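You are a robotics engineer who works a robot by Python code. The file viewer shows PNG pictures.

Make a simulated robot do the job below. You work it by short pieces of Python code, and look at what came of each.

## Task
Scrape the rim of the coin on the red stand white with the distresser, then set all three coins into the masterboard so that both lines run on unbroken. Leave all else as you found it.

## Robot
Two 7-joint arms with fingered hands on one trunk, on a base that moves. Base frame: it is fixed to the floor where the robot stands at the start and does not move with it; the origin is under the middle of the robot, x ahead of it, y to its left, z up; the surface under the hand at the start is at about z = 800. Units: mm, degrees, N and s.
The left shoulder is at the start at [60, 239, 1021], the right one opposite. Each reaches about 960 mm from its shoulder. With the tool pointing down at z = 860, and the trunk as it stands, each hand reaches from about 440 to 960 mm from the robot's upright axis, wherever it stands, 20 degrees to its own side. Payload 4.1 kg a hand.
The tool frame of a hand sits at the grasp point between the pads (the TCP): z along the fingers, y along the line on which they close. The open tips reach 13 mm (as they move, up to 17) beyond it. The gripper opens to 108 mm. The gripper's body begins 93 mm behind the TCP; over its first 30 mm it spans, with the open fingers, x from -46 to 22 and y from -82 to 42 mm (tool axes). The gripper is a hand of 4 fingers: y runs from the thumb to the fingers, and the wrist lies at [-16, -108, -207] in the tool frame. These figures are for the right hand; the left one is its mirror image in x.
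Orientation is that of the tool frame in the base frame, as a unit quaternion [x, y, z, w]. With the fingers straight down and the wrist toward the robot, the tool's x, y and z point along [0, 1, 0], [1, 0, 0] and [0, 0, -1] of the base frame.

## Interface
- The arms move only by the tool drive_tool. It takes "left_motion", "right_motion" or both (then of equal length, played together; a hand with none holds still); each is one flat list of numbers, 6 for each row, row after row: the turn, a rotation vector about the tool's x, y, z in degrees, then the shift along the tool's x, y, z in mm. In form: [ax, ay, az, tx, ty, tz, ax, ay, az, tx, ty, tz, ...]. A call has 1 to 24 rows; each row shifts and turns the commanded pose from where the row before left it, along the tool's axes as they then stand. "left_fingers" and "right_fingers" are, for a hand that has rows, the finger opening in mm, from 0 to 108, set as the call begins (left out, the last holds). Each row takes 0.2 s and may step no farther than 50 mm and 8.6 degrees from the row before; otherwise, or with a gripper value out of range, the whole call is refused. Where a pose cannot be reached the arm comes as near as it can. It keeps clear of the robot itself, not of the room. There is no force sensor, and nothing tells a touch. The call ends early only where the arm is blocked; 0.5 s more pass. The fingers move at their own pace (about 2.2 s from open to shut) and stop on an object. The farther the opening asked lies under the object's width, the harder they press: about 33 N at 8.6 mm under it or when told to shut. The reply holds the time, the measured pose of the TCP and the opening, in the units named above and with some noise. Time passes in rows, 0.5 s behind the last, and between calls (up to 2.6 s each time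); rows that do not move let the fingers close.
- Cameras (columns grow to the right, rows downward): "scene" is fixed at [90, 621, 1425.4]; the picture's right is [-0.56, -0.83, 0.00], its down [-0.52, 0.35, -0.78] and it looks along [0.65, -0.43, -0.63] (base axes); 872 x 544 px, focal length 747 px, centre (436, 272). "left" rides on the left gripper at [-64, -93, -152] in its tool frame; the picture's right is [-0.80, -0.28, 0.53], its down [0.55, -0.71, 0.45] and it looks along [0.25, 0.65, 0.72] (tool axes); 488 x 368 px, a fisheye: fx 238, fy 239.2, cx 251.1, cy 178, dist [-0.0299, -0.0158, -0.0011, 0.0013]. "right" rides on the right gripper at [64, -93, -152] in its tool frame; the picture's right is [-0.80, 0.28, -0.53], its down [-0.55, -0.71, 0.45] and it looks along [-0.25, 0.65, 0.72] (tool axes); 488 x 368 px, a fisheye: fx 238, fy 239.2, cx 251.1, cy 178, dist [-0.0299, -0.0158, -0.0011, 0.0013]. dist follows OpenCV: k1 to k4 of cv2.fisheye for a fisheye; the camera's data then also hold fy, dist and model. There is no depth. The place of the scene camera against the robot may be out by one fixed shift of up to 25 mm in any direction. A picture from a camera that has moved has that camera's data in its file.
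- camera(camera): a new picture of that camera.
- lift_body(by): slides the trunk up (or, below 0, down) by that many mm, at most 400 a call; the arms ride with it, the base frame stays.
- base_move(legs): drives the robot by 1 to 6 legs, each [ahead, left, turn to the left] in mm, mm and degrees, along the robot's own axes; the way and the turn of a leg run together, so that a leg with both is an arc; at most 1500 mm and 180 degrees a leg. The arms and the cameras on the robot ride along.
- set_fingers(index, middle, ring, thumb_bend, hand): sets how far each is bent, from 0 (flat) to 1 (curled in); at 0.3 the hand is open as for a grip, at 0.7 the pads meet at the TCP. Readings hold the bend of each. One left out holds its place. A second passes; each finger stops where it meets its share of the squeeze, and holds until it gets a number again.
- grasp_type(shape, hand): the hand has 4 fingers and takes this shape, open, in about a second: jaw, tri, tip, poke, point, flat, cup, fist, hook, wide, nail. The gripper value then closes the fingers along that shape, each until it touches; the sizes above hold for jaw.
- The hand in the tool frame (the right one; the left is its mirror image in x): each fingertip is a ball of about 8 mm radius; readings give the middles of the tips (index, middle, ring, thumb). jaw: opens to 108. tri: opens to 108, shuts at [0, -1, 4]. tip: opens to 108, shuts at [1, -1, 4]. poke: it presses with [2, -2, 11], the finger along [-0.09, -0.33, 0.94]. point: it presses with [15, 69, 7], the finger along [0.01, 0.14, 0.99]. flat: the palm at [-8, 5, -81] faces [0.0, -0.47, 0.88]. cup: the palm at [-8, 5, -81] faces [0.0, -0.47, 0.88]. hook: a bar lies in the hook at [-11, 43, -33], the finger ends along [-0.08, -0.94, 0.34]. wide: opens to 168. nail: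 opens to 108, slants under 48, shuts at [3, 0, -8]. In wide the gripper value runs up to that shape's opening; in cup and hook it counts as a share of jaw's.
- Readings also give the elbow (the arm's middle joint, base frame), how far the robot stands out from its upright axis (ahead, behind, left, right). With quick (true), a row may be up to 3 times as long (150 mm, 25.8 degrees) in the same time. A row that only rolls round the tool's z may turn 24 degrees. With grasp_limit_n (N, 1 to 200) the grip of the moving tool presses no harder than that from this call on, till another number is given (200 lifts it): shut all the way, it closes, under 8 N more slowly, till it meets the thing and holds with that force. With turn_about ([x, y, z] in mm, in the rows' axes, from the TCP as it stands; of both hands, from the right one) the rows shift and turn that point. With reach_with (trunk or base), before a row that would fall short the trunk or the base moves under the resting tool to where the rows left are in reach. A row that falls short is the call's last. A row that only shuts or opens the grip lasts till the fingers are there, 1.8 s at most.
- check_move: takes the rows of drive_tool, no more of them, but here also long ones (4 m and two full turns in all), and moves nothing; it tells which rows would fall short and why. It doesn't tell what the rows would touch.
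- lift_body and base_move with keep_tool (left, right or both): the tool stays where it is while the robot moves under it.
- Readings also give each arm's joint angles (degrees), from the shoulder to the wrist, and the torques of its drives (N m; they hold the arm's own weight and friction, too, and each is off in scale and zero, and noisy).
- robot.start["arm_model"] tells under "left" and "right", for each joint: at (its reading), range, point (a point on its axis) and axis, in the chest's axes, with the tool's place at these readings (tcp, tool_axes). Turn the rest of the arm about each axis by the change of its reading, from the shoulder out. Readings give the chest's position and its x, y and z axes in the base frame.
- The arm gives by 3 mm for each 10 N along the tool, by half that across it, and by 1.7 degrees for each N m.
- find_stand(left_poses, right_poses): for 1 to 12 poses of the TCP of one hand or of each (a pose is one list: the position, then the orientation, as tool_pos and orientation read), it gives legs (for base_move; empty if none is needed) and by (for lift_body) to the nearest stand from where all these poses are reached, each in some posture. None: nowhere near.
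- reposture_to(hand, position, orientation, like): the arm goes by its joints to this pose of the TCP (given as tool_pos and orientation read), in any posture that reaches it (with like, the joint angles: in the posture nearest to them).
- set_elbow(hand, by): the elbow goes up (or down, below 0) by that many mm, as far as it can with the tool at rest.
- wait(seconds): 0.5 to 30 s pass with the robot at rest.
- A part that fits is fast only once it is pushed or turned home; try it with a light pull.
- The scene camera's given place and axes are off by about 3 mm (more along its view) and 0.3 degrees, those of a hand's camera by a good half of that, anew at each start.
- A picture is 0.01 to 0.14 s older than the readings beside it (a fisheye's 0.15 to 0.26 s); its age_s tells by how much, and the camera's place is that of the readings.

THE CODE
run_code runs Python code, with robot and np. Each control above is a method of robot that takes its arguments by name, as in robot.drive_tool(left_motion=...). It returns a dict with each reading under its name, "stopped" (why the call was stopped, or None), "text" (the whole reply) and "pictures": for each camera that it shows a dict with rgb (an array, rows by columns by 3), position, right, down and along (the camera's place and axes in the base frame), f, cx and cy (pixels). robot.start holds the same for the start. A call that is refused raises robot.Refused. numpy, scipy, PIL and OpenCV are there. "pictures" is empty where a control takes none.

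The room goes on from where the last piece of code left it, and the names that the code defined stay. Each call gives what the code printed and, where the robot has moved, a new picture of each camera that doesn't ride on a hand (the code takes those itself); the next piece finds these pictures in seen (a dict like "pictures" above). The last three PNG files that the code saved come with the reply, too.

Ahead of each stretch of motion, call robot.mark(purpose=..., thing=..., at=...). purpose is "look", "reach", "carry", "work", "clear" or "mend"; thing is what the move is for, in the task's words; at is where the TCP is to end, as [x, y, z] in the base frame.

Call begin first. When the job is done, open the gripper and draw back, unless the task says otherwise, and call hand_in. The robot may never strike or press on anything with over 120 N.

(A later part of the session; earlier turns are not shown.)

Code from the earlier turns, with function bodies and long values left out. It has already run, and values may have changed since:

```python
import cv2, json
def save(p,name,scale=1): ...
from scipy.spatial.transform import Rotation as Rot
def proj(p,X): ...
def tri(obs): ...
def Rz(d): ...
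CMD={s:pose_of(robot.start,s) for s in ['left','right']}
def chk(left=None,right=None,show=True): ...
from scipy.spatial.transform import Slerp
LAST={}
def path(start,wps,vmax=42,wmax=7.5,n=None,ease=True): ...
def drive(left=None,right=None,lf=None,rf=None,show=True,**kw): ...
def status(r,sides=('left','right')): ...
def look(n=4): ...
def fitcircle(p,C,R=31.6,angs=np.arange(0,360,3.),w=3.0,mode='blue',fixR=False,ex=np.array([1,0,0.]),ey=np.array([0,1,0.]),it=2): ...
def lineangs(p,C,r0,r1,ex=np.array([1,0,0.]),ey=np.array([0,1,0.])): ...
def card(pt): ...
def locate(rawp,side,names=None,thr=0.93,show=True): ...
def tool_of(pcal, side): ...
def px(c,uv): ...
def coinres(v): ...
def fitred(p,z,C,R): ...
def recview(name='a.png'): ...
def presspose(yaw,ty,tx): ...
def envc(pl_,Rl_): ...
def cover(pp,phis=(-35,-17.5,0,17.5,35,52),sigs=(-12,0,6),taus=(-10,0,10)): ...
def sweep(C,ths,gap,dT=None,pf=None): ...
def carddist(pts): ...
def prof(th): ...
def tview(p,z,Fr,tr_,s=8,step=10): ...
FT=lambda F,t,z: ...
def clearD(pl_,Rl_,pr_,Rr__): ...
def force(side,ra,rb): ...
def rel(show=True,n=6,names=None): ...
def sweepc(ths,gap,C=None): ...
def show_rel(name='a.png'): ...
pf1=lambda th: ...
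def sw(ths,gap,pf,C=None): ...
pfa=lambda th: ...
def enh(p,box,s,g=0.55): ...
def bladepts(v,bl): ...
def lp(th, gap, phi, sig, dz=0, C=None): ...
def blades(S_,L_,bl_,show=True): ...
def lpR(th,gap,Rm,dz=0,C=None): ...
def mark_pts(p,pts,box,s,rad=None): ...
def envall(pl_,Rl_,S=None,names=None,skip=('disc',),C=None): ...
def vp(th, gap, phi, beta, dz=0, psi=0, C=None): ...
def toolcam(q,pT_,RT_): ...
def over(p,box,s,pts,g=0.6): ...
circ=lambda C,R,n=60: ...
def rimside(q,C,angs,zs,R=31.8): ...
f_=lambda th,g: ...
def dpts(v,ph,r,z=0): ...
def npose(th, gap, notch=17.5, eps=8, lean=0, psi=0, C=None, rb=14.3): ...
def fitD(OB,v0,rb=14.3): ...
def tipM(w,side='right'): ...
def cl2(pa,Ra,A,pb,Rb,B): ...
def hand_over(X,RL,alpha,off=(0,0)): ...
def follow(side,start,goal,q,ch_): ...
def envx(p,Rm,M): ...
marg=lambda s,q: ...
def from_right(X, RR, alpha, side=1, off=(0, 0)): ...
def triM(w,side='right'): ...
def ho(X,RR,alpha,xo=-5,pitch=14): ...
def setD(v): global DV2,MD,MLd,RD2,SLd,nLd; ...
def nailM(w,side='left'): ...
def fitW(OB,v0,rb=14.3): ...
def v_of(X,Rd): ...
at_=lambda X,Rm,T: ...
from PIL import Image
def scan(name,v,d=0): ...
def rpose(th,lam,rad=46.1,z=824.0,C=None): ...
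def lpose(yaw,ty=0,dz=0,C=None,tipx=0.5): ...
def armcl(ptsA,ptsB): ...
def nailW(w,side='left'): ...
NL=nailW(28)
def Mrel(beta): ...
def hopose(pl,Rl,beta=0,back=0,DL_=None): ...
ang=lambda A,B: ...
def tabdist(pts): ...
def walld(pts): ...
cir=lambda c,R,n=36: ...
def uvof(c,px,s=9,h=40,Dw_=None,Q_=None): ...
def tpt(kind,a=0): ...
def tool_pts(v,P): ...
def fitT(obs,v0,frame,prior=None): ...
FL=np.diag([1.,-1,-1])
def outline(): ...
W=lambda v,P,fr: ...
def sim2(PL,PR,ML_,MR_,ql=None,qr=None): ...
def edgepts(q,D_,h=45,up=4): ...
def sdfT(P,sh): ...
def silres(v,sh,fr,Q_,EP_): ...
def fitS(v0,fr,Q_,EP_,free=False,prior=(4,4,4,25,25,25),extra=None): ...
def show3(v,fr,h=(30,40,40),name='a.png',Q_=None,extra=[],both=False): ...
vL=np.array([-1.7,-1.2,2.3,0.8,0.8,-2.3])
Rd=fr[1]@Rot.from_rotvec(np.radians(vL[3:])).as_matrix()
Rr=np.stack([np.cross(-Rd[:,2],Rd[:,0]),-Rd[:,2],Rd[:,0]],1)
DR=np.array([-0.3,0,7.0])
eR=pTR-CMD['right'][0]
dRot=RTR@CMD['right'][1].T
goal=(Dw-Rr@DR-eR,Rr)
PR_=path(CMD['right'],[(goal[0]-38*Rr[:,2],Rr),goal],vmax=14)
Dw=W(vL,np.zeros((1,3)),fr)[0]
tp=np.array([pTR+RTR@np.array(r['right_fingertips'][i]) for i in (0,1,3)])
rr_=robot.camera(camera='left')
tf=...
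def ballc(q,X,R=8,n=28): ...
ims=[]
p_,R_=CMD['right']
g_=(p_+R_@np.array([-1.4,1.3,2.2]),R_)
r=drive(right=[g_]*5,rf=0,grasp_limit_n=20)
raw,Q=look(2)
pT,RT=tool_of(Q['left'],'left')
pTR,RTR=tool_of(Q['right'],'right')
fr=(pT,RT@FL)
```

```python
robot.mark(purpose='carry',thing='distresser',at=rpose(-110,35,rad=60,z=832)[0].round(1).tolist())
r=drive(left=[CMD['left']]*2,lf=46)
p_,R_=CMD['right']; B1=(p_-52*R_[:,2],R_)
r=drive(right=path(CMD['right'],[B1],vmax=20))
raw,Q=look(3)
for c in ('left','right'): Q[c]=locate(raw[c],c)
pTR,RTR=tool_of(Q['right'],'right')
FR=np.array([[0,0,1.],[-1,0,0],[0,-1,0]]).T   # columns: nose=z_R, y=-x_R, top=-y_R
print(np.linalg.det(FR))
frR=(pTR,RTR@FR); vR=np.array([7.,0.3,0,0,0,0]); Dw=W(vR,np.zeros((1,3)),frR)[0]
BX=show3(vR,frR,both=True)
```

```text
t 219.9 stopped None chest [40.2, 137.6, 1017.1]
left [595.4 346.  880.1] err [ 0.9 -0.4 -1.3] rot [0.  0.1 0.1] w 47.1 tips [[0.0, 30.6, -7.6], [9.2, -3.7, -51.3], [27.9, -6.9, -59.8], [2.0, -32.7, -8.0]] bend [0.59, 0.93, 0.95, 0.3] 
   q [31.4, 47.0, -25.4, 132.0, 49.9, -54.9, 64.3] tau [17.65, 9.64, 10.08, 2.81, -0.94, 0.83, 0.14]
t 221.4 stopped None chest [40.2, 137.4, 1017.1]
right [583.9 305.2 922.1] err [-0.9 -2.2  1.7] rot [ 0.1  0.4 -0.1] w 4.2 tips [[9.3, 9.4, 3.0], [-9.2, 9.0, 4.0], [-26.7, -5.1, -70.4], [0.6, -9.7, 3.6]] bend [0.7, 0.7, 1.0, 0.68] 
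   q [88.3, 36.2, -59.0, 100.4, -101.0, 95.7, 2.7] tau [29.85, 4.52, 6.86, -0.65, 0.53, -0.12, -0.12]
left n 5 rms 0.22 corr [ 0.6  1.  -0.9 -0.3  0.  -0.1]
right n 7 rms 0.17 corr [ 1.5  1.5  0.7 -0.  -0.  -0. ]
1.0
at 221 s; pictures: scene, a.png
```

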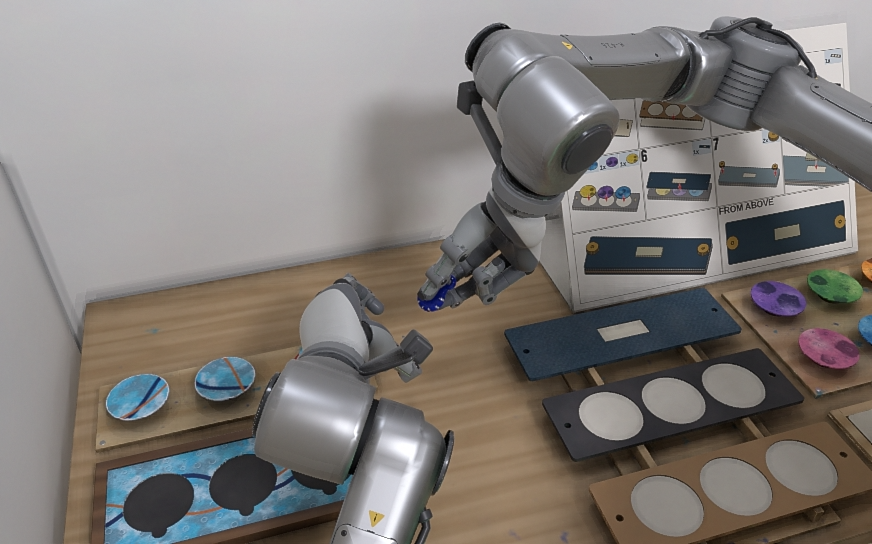

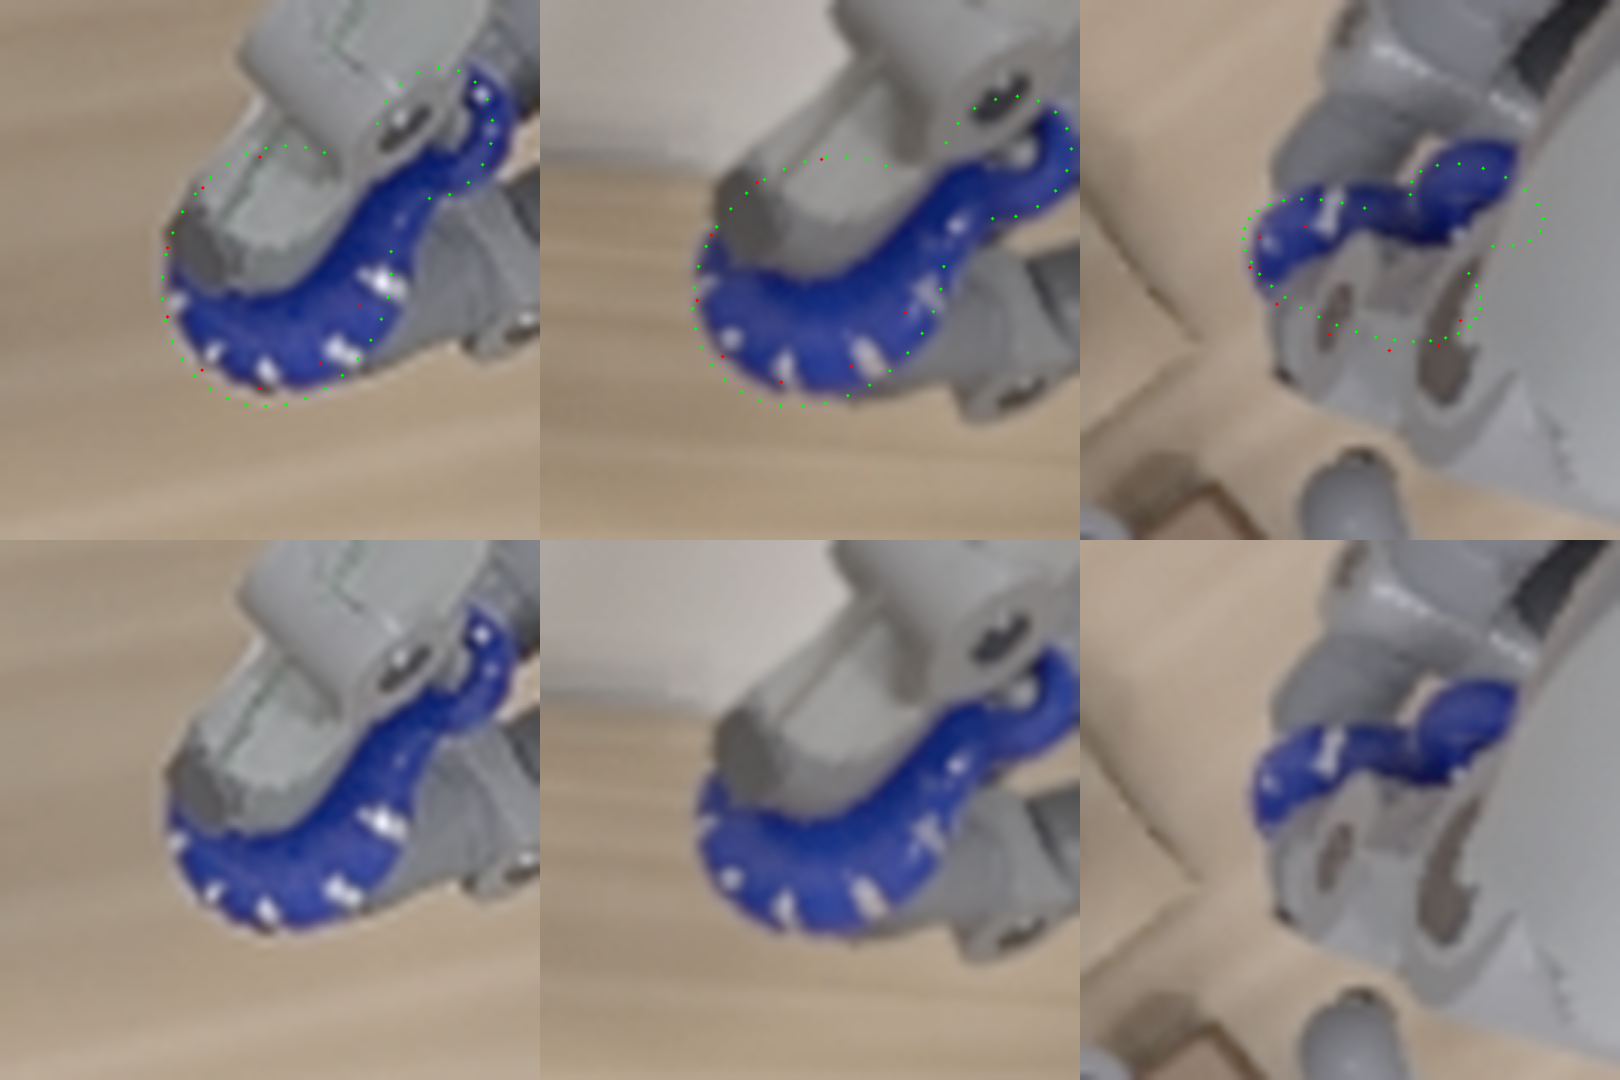

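```python
def uvb(c,px,BX_=None):
    box,s=(BX_ or BX)[c]; return np.array(px,float)/540*(box[2]-box[0])-0.5+np.array(box[:2])
ext=[(Q['scene'],tpt('blade',a),uvb('scene',p),0.6) for a,p in ((-17.5,(177,298)),(17.5,(212,352)),(52.5,(267,368)),(87.5,(338,350)),(122.5,(376,280)))]
ext+=[(Q['left'],tpt('blade',a),uvb('left',p),0.7) for a,p in ((-17.5,(167,283)),(17.5,(191,338)),(52.5,(246,365)),(87.5,(324,352)),(122.5,(386,290)))]
ext+=[(Q['right'],tpt('blade',-122.5),uvb('right',(250,224)),0.8)]
EP={}
for c in ('scene','left','right'):
    e_,col=edgepts(Q[c],Dw); good=(col[:,0]-col[:,2])>18; EP[c]=e_[good]
print({c:len(EP[c]) for c in EP})
vR,_=fitS([7.,0.3,0.1,0.1,0.1,0.1],frR,Q,EP,extra=ext)
print([ (proj(q,W(vR,P[None],frR))[0]-uv).round(1).tolist() for q,P,uv,w in ext])
BX=show3(vR,frR)
print(robot.check_move.__doc__)
```

```text
{'scene': 26, 'left': 32, 'right': 10}
v [ 4.6  0.7  1.2  2.1 -3.  -0.2] sd [0.1 0.1 0.2 1.  0.9 0.6] shape [14.7  3.4  1.6 24.7  7.5  6. ] rms 0.7 68
[[0.1, 0.4], [-0.1, 0.3], [0.2, 0.5], [-0.9, -0.1], [-0.4, 1.3], [0.7, 0.2], [0.8, 0.2], [1.4, 0.1], [0.5, -0.3], [-0.3, 1.1], [-1.8, -0.1]]
None
at 221 s; pictures: a.png
```

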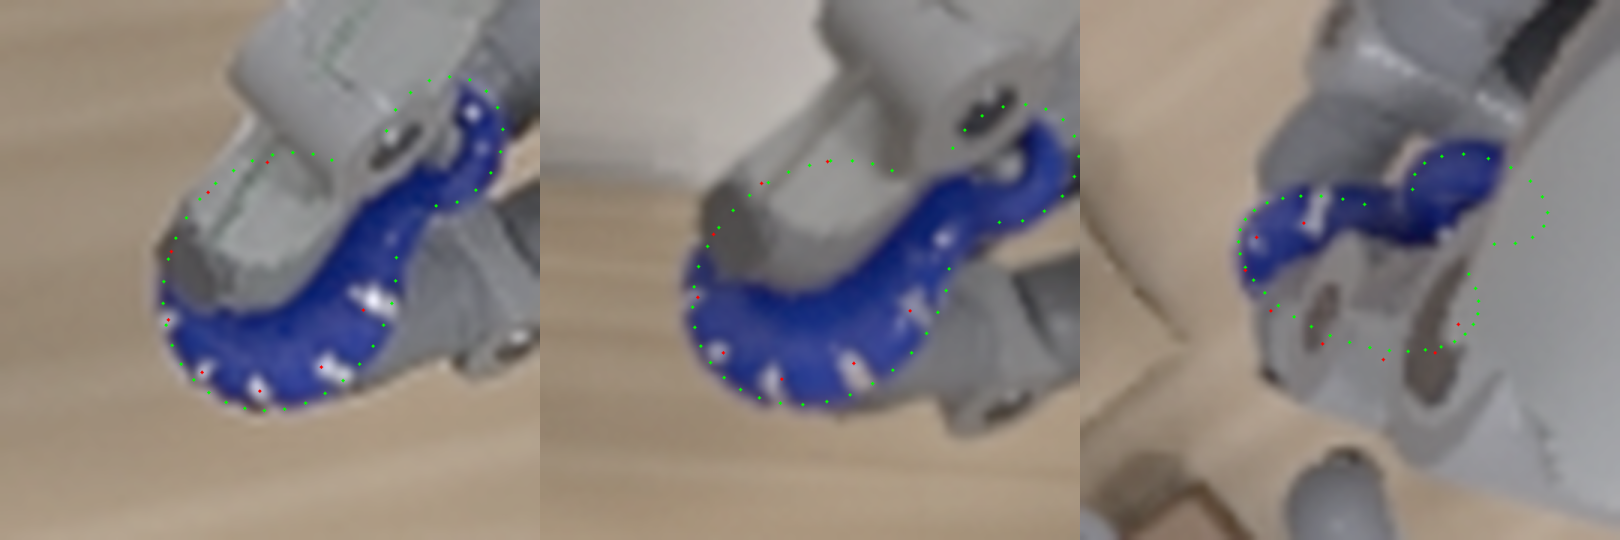

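```python
DR=np.array([-1.0,0,6.0]); TR=triM(5)
Lg=lpose(-55,dz=16); Rg=rpose(-110,33,rad=60,z=832)
Lm=((CMD['left'][0]+Lg[0])/2+[0,0,22],None)
def pathv(start,mid,goal,n):
    Rm=Slerp([0,1],Rot.from_matrix([start[1],goal[1]]))(0.5).as_matrix()
    return path(start,[(mid,Rm),goal],n=n)
n=13
PL_=pathv(CMD['left'],(CMD['left'][0]+Lg[0])/2+[0,0,16],Lg,n); PR_=pathv(CMD['right'],(CMD['right'][0]+Rg[0])/2+[0,-8,5],Rg,n)
print(ang(CMD['left'][1],Lg[1]),ang(CMD['right'][1],Rg[1]),cl2(*CMD['left'],tipM(108,'left'),*CMD['right'],TR),envx(*CMD['left'],tipM(108,'left')))
sim2(PL_,PR_,tipM(60,'left'),TR); c=chk(PL_,PR_)
```

```text
66.18854989638577 66.82875584320519 (np.float64(49.7), 'curl', 'thumb') (np.float64(50.2), 'table', 'thumb')
0 e 0 0 m 13 20 hh 42.4 index index env 59.2 table 73.9 album card 99 tab 152 wall 158 arms 303
1 e 0 0 m 15 20 hh 41.1 index index env 57.5 frame 70.1 album card 101 tab 158 wall 148 arms 298
2 e 0 0 m 17 20 hh 39.2 index index env 52.7 frame 64.8 album card 103 tab 167 wall 138 arms 291
3 e 0 0 m 20 21 hh 37.4 index index env 49.4 frame 59.6 album card 105 tab 176 wall 131 arms 286
4 e 0 0 m 22 22 hh 35.8 index index env 48.1 frame 54.8 album card 107 tab 184 wall 126 arms 281
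5 e 0 0 m 25 23 hh 34.6 index index env 48.2 coinR 50.3 album card 108 tab 192 wall 123 arms 278
6 e 0 0 m 27 25 hh 33.8 index index env 44.7 coinR 46.5 album card 110 tab 198 wall 122 arms 276
7 e 0 0 m 30 26 hh 32.6 index index env 40.5 coinR 43.8 album card 111 tab 202 wall 123 arms 275
8 e 0 0 m 32 28 hh 30.6 index index env 35.4 coinR 42.7 album card 113 tab 205 wall 124 arms 274
9 e 0 0 m 35 29 hh 28.1 index index env 29.8 coinR 38.4 table card 114 tab 206 wall 126 arms 273
10 e 0 0 m 37 31 hh 25.2 index index env 23.7 coinR 30.4 table card 115 tab 205 wall 129 arms 272
11 e 0 0 m 38 33 hh 22.5 index index env 19.1 coinR 23.1 coinR card 116 tab 205 wall 132 arms 271
12 e 0 0 m 39 32 hh 20.3 index index env 16.5 coinR 19.1 coinR card 117 tab 205 wall 133 arms 271
every row is in reach
left fingertips at the last pose, as now bent (base frame): [[672.0, 378.0, 859.0], [659.0, 412.0, 902.0], [672.0, 424.0, 911.0], [637.0, 430.0, 859.0]]
right fingertips at the last pose, as now bent (base frame): [[643.0, 349.0, 840.0], [638.0, 334.0, 831.0], [606.0, 287.0, 884.0], [623.0, 348.0, 837.0]]
at 221 s; pictures: scene
```

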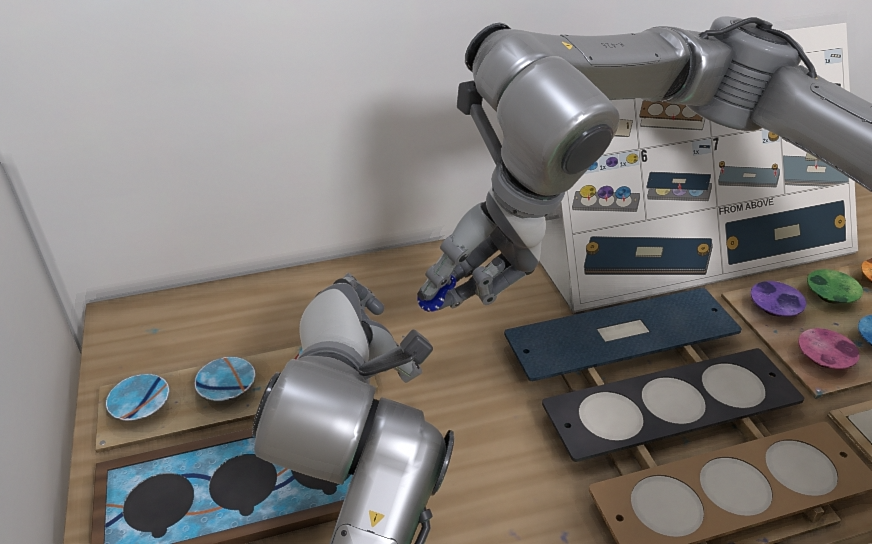

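```python
r=robot.grasp_type(shape='tip',hand='left'); LAST['r']=r
r=drive(PL_,PR_,lf=22,grasp_limit_n=200)
raw,Q=look(3)
for c in ('left','right'): Q[c]=locate(raw[c],c)
pT,RT=tool_of(Q['left'],'left'); pTR,RTR=tool_of(Q['right'],'right'); frR=(pTR,RTR@FR)
print(pT-CMD['left'][0],pTR-CMD['right'][0])
BX=show3(vR,frR,both=True)
save(raw['left'],'l.png',2.5); save(raw['right'],'r.png',2.5)
```

```text
t 225.4 stopped None chest [41.5, 136.0, 1018.3]
left [654.7 402.1 850.6] err [ 1.5 -0.2 -0.4] rot [-0.1 -0.   0. ] w 19.7 tips [[0.0, 18.3, 5.1], [8.9, -2.4, -50.5], [27.2, -6.9, -59.5], [1.1, -19.8, 3.3]] bend [0.61, 0.93, 0.95, 0.62] 
   q [61.8, 51.4, -42.3, 105.6, 86.4, -72.5, -6.3] tau [22.57, 9.99, 12.65, 1.21, -0.77, 0.74, 0.16]
right [631.1 342.7 839. ] err [-1.1 -1.2  1.4] rot [ 0.2  0.3 -0.2] w 3.1 tips [[7.7, 2.5, 1.3], [-12.4, 9.1, 3.9], [-26.7, -5.1, -70.4], [3.2, -1.0, -0.7]] bend [0.72, 0.69, 1.0, 0.7] 
   q [93.7, 33.0, -79.3, 103.8, -131.8, 82.0, -40.8] tau [29.38, 5.68, 7.38, 0.09, -0.41, 0.24, 0.04]
left n 5 rms 0.18 corr [ 0.3  0.2  0.5 -0.   0.1 -0. ]
right n 6 rms 0.22 corr [ 0.9 -0.3  0.2  0.1 -0.1 -0.1]
[ 1.   0.2 -0.7] [-1.  -2.1  1.2]
at 225 s; pictures: scene, a.png, l.png, r.png
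```

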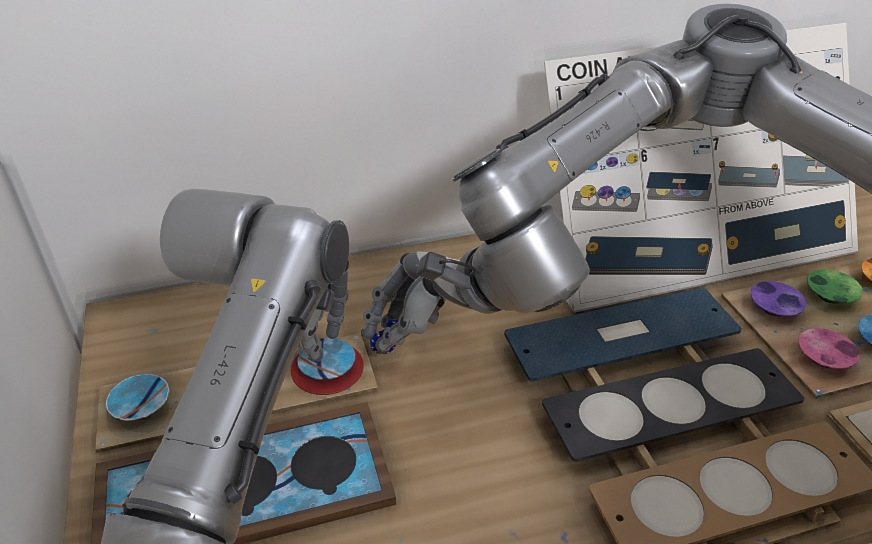

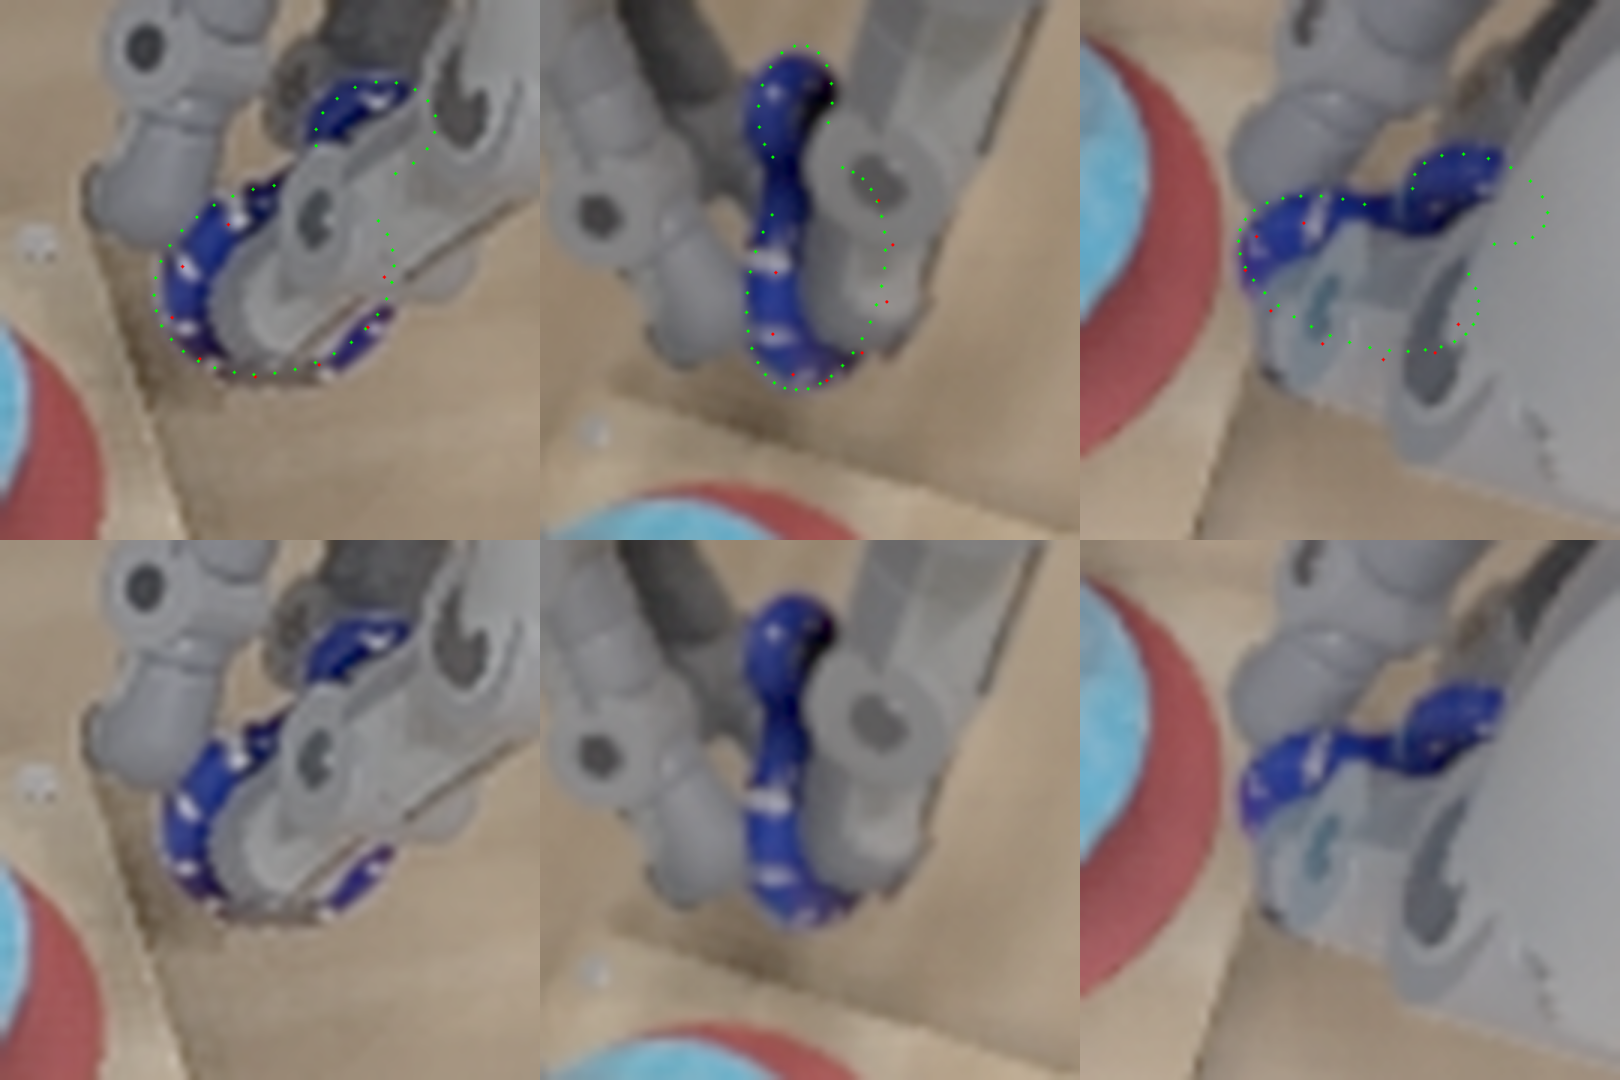

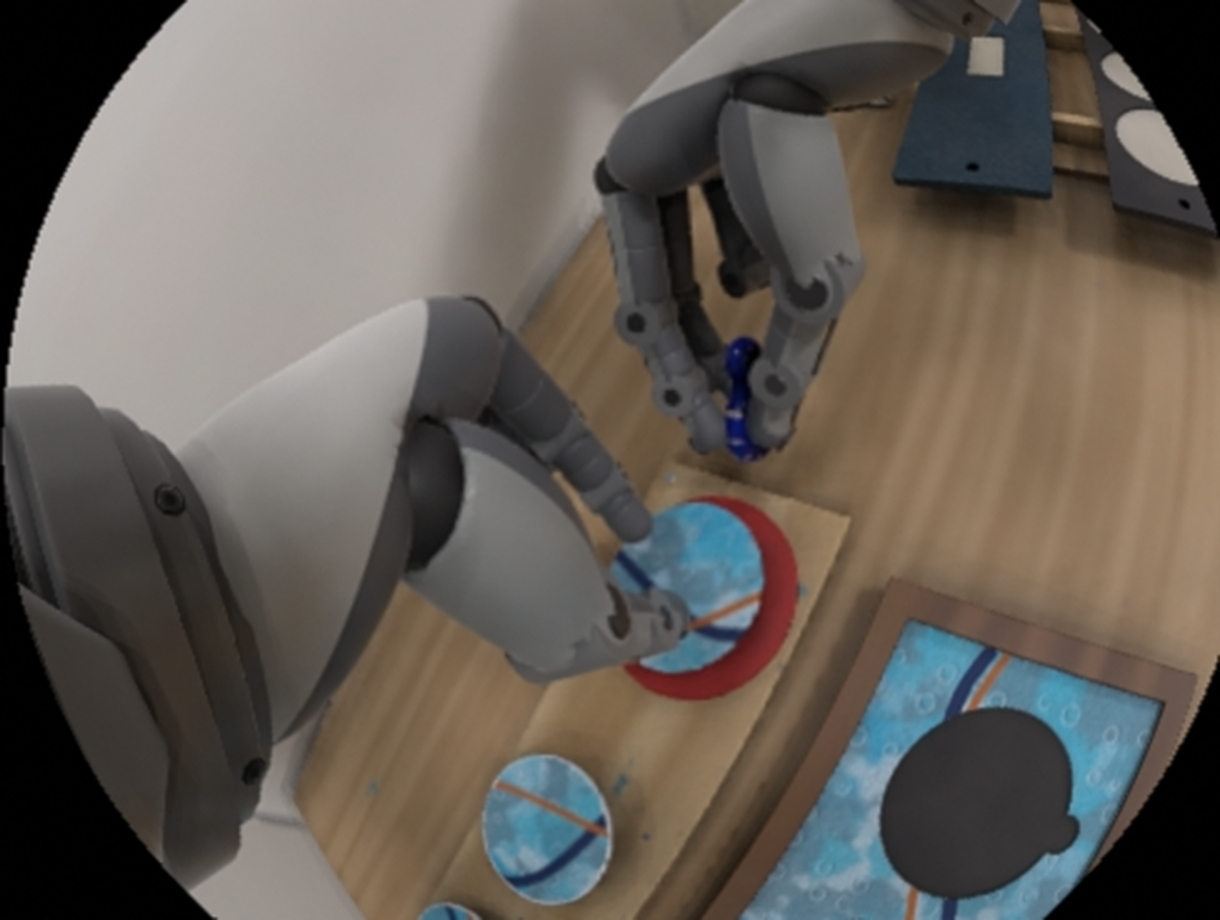

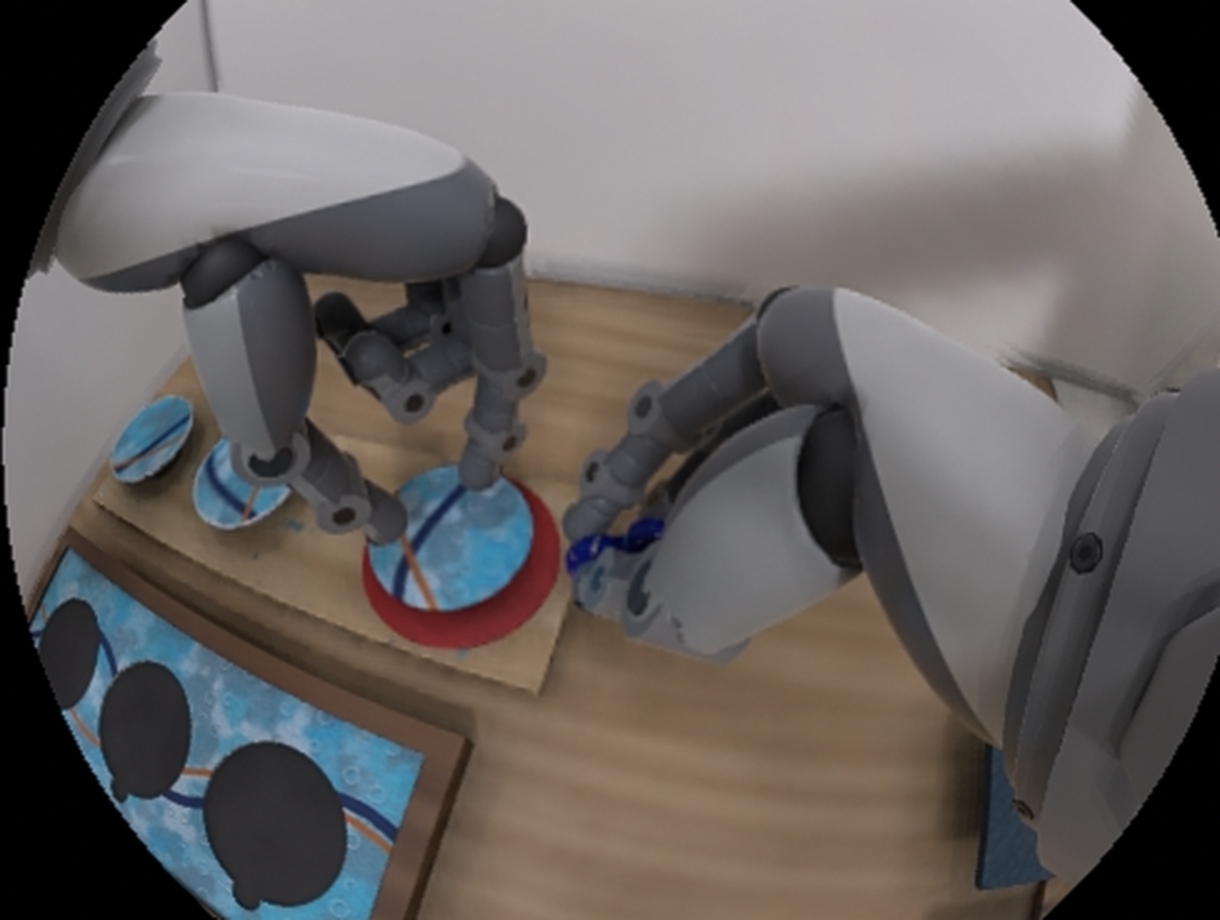

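```python
X,e=tri([(Q['scene'],uvb('scene',(143,195))),(Q['left'],uvb('left',(163,315))),(Q['right'],uvb('right',(208,155)))]); print('index',RTR.T@(X-pTR),e)
for c in ('left','right','scene'):
    C_,R_,m_,n_=fitcircle(Q[c],[653.6,402.6,823.5],R=31.7); print(c,C_,round(R_,2),round(m_,2),n_, lineangs(Q[c],C_,27,30))
ext=[(Q['scene'],tpt('blade',a),uvb('scene',p),0.6) for a,p in ((-122.5,(236,217)),(-87.5,(188,265)),(-52.5,(184,327)),(-17.5,(214,368)),(87.5,(376,327)))]
ext+=[(Q['left'],tpt('blade',a)*[1,1,0],uvb('left',p),0.6) for a,p in ((-122.5,(228,262)),(-87.5,(232,335)))]
ext+=[(Q['right'],tpt('blade',-122.5)*[1,1,0],uvb('right',(238,220)),0.7)]
Dw=W(vR,np.zeros((1,3)),frR)[0]; EP={}
for c in ('scene','left','right'):
    e_,col=edgepts(Q[c],Dw); good=(col[:,0]-col[:,2])>18; EP[c]=e_[good]
print({c:len(EP[c]) for c in EP})
vR,_=fitS(vR,frR,Q,EP,extra=ext,prior=(2,2,1,4,4,6))
print([ (proj(q,W(vR,P[None],frR))[0]-uv).round(1).tolist() for q,P,uv,w in ext])
BX=show3(vR,frR)
```

```text
index [13.7  8.8  5.5] [array([1.5, 0.6]), array([-1.3,  0.3]), array([-1. , -0.4])]
left [654.1 402.6 823.5] 31.73 0.11 76 {'navy': [-38.9, -16.5, 10.8, 39.8, 146.6], 'orange': [173.5]}
right [654.  402.7 823.5] 31.74 0.18 87 {'navy': [-30.1, 65.2, 99.0, 145.9], 'orange': [172.7]}
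scene [653.7 402.9 823.5] 31.81 0.2 89 {'navy': [-17.5, 55.3, 147.1], 'orange': [30.3, 55.2, 174.1]}
{'scene': 5, 'left': 14, 'right': 20}
v [ 4.5  1.6  1.9  1.4 -1.7  3.5] sd [0.3 0.2 0.3 1.3 0.6 0.5] shape [14.7  3.4  1.6 24.7  7.5  6. ] rms 0.42 39
[[-0.7, 2.0], [-0.1, 1.4], [-0.4, 0.1], [-0.2, -0.2], [0.2, 0.0], [0.1, 1.7], [-0.6, -0.3], [-1.4, -0.5]]
at 225 s; pictures: a.png
```

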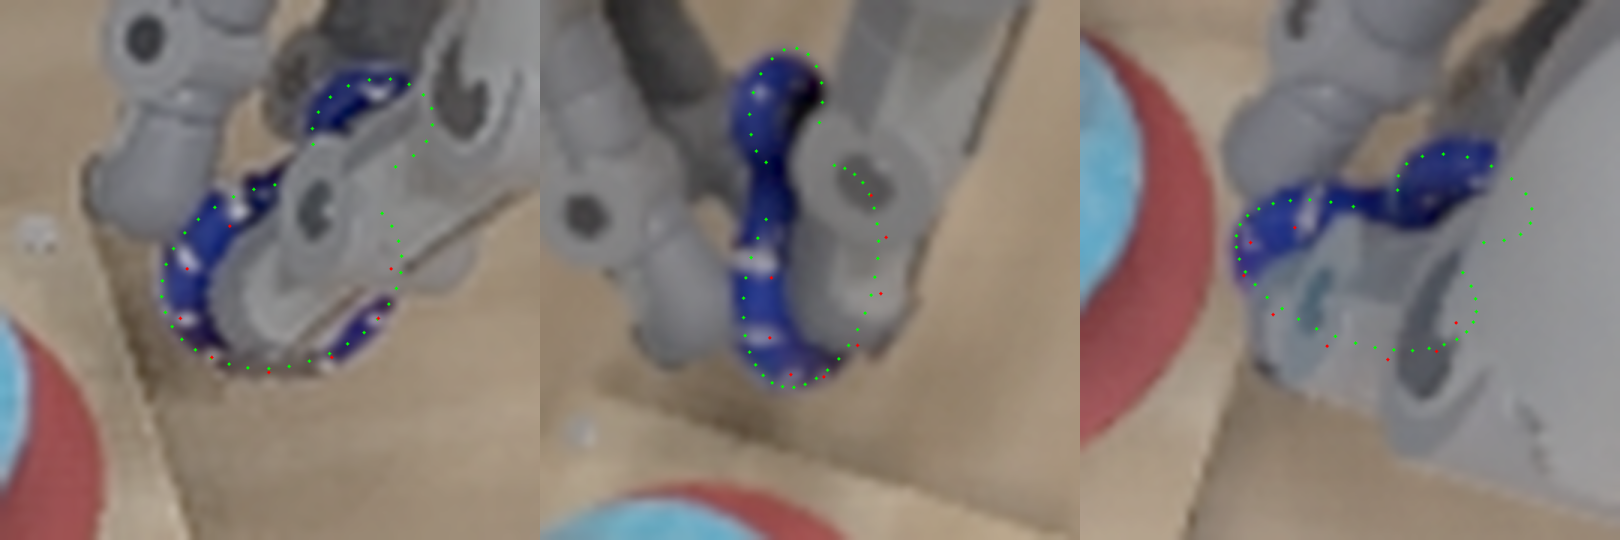

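```python
r=robot.wait(seconds=0.5); LAST['r']=r; status(r); print(r['text'])
```

```text
t 225.9 stopped None chest [41.5, 136.0, 1018.3]
left [654.8 402.1 850.6] err [ 1.6 -0.2 -0.4] rot [-0.1 -0.   0. ] w 19.7 tips [[0.0, 18.3, 5.1], [8.9, -2.4, -50.5], [27.2, -6.9, -59.5], [1.1, -19.8, 3.3]] bend [0.61, 0.93, 0.95, 0.62] 
   q [61.8, 51.5, -42.2, 105.6, 86.4, -72.5, -6.3] tau [23.1, 9.62, 12.19, 1.69, -0.63, 0.6, 0.07]
right [631.4 342.9 839. ] err [-0.8 -1.   1.4] rot [ 0.   0.3 -0.2] w 0.0 tips [[11.8, -1.5, 1.3], [-10.3, 11.1, 4.9], [-26.7, -5.1, -70.4], [3.4, 0.5, -1.7]] bend [0.72, 0.67, 1.0, 0.72] 
   q [93.7, 33.0, -79.3, 103.7, -131.8, 82.0, -40.8] tau [29.45, 4.52, 6.93, -0.25, -0.45, 0.03, 0.08]
time: 225.9
left_tool_pos: [654.8, 402.1, 850.6]
left_orientation: [0.954, 0.301, 0.0, 0.001]
left_gripper_width: 19.7
left_shape: tip
left_bend: [0.61, 0.93, 0.95, 0.62]
left_fingertips: [[0.0, 18.3, 5.1], [8.9, -2.4, -50.5], [27.2, -6.9, -59.5], [1.1, -19.8, 3.3]]
left_joint angles: [61.8, 51.5, -42.2, 105.6, 86.4, -72.5, -6.3]
left_joint torques: [23.1, 9.62, 12.19, 1.69, -0.63, 0.6, 0.07]
left_elbow: [321.7, 670.1, 957.9]
right_tool_pos: [631.4, 342.9, 839.0]
right_orientation: [0.787, 0.548, 0.231, -0.164]
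right_gripper_width: 0.0
right_shape: tri
right_bend: [0.72, 0.67, 1.0, 0.72]
right_fingertips: [[11.8, -1.5, 1.3], [-10.3, 11.1, 4.9], [-26.7, -5.1, -70.4], [3.4, 0.5, -1.7]]
right_joint angles: [93.7, 33.0, -79.3, 103.7, -131.8, 82.0, -40.8]
right_joint torques: [29.45, 4.52, 6.93, -0.25, -0.45, 0.03, 0.08]
right_elbow: [555.1, -55.1, 1091.2]
trunk travel left (down, up): [-525.0, 415.0]
robot x, y, heading: [37.6, 131.5, 12.1]
stands out: [718.0, 289.0, 547.0, 352.0]
chest position: [41.5, 136.0, 1018.3]
chest axes: [[0.9779, 0.2089, -0.0048], [-0.2089, 0.9779, -0.001], [0.0044, 0.002, 1.0]]
at 226 s; pictures: scene
```

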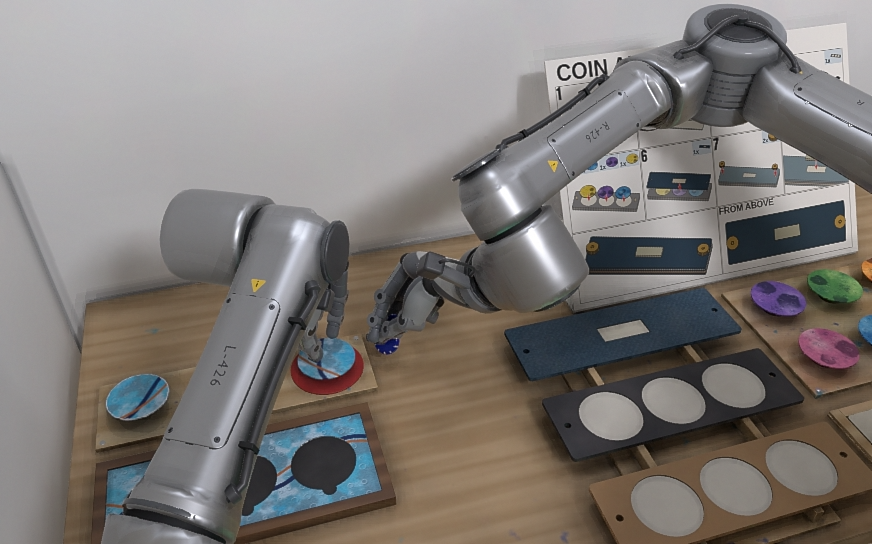

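```python
raw,Q=look(2)
for c in ('left','right'): Q[c]=locate(raw[c],c)
pTR,RTR=tool_of(Q['right'],'right'); frR=(pTR,RTR@FR)
BX=show3(vR+[10,0,0,0,0,0],frR,h=(36,45,45),both=True)
```

```text
left n 5 rms 0.17 corr [ 0.3  0.1  0.3 -0.   0.1  0. ]
right n 6 rms 0.14 corr [ 1.1 -0.9  0.1  0.  -0.  -0.1]
at 226 s; pictures: a.png
```

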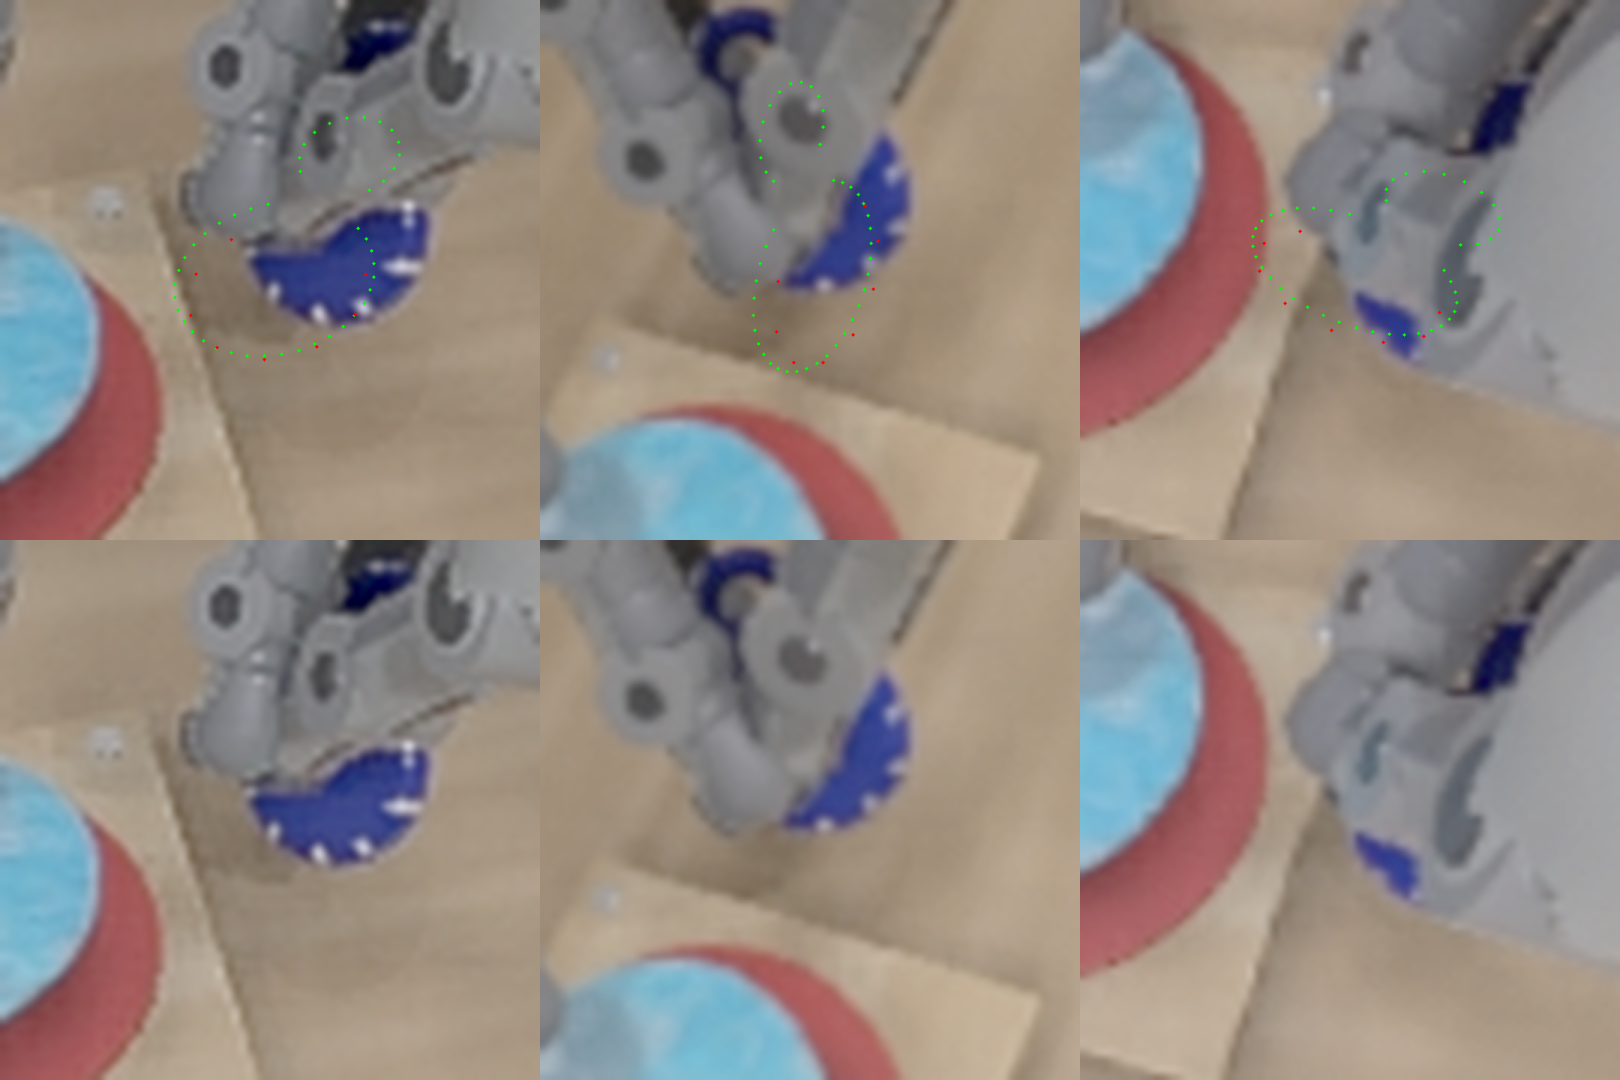

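```python
X,e=tri([(Q['scene'],uvb('scene',(388,62))),(Q['left'],uvb('left',(199,52)))]); print('ring',X,RTR.T@(X-pTR),e)
for a,b in (((273,291),(285,284)),((320,315),(328,261)),((362,307),(358,228)),((402,266),(352,172))):
    X,e=tri([(Q['scene'],uvb('scene',a)),(Q['left'],uvb('left',b))]); print(X,RTR.T@(X-pTR),e)
save(raw['left'],'l.png',2.5)
```

```text
ring [637.2 324.8 853.6] [ -3.9  10.9 -19.7] [array([-0. ,  0.5]), array([-0.5, -0.4])]
[630.8 349.6 825.7] [-1.5 -3.5 15.2] [array([0.1, 0. ]), array([-0.2,  0.1])]
[625.4 344.7 822.7] [-8.5 -6.9 14.2] [array([ 0.3, -0.1]), array([-0.1,  0.4])]
[619.6 341.1 826.7] [-10.9 -11.1   7.9] [array([0. , 0.2]), array([-0.2, -0.1])]
[619.9 333.8 830.9] [-14.3  -8.3   0.7] [array([0. , 0.2]), array([-0.2, -0.1])]
at 226 s; pictures: l.png
```

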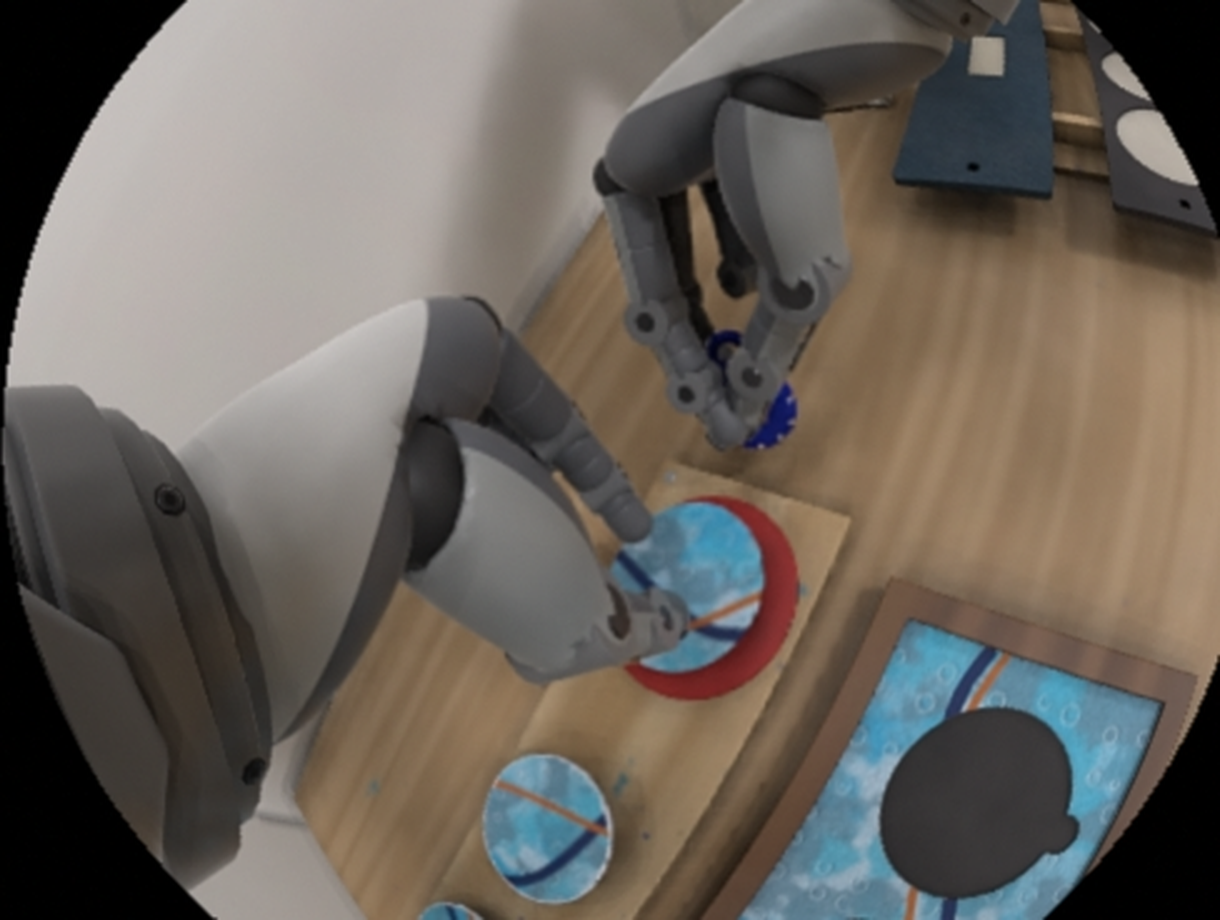

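```python
p_,R_=CMD['right']; cD=np.array([-4.5,1.5,3]); Dn=p_+R_@cD
Rn=Rz(-22)@R_; Dg=np.array([596,328,Dn[2]-17.0]); G=(Dg-Rn@cD,Rn)
Rm_=Rz(-6)@R_; M_=(Dn+[-9,-6,-11]-Rm_@cD,Rm_)
PR_=path(CMD['right'],[M_,G],n=6)
sim2([CMD['left']],PR_,tipM(22,'left'),TR); c=chk(right=PR_)
```

```text
0 e 0 0 m 39 31 hh 30.6 index index env 16.0 coinR 17.1 table card 117 tab 203 wall 134 arms 272
1 e 0 0 m 39 28 hh 39.6 index index env 16.0 coinR 10.5 table card 117 tab 203 wall 134 arms 273
2 e 0 0 m 39 22 hh 48.3 index index env 16.0 coinR 7.2 table card 121 tab 203 wall 134 arms 270
3 e 0 0 m 39 17 hh 51.8 cam cam env 16.0 coinR 5.1 table card 124 tab 203 wall 134 arms 266
4 e 0 0 m 39 14 hh 48.9 cam cam env 16.0 coinR 4.4 table card 128 tab 203 wall 134 arms 261
5 e 0 0 m 39 12 hh 47.5 cam cam env 16.0 coinR 4.3 table card 129 tab 203 wall 134 arms 259
every row is in reach
right fingertips at the last pose, as now bent (base frame): [[601.0, 337.0, 827.0], [600.0, 318.0, 812.0], [551.0, 287.0, 867.0], [597.0, 330.0, 824.0]]
at 226 s; pictures: scene
```

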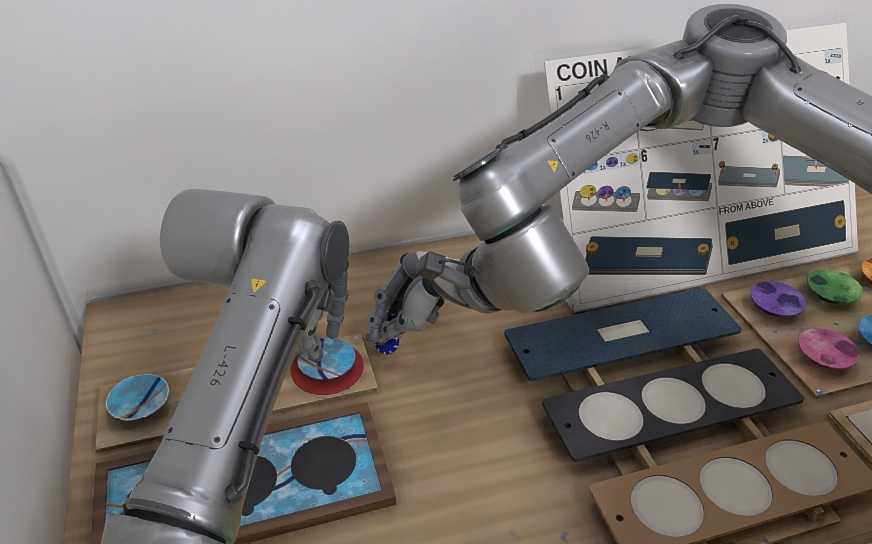

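```python
robot.mark(purpose='mend',thing='distresser',at=G[0].round(1).tolist())
r=drive(right=PR_,grasp_limit_n=16)
raw,Q=look(2)
for c in ('left','right'): Q[c]=locate(raw[c],c)
pTR,RTR=tool_of(Q['right'],'right'); frR=(pTR,RTR@FR)
BX=show3(vR,frR,h=(36,45,45),both=True)
```

```text
t 227.6 stopped None chest [41.2, 136.1, 1018.2]
right [594.8 327.6 824. ] err [-1.5 -3.   3.4] rot [ 0.2 -0.2 -0.1] w 0.0 tips [[9.4, 3.2, 2.3], [-9.9, 12.4, 7.1], [-26.7, -5.1, -70.4], [2.1, 1.1, -0.2]] bend [0.71, 0.65, 1.0, 0.74] 
   q [96.0, 23.6, -81.6, 102.8, -128.0, 101.8, -17.8] tau [24.66, 4.62, 4.45, 0.38, 0.52, 0.62, -0.21]
left n 3 rms 0.29 corr [ 0.6  0.1  0.6 -0.2  0.  -0.2]
right n 3 rms 0.19 corr [ 0.6  1.8  0.3 -0.1 -0.1 -0.3]
at 228 s; pictures: scene, a.png
```

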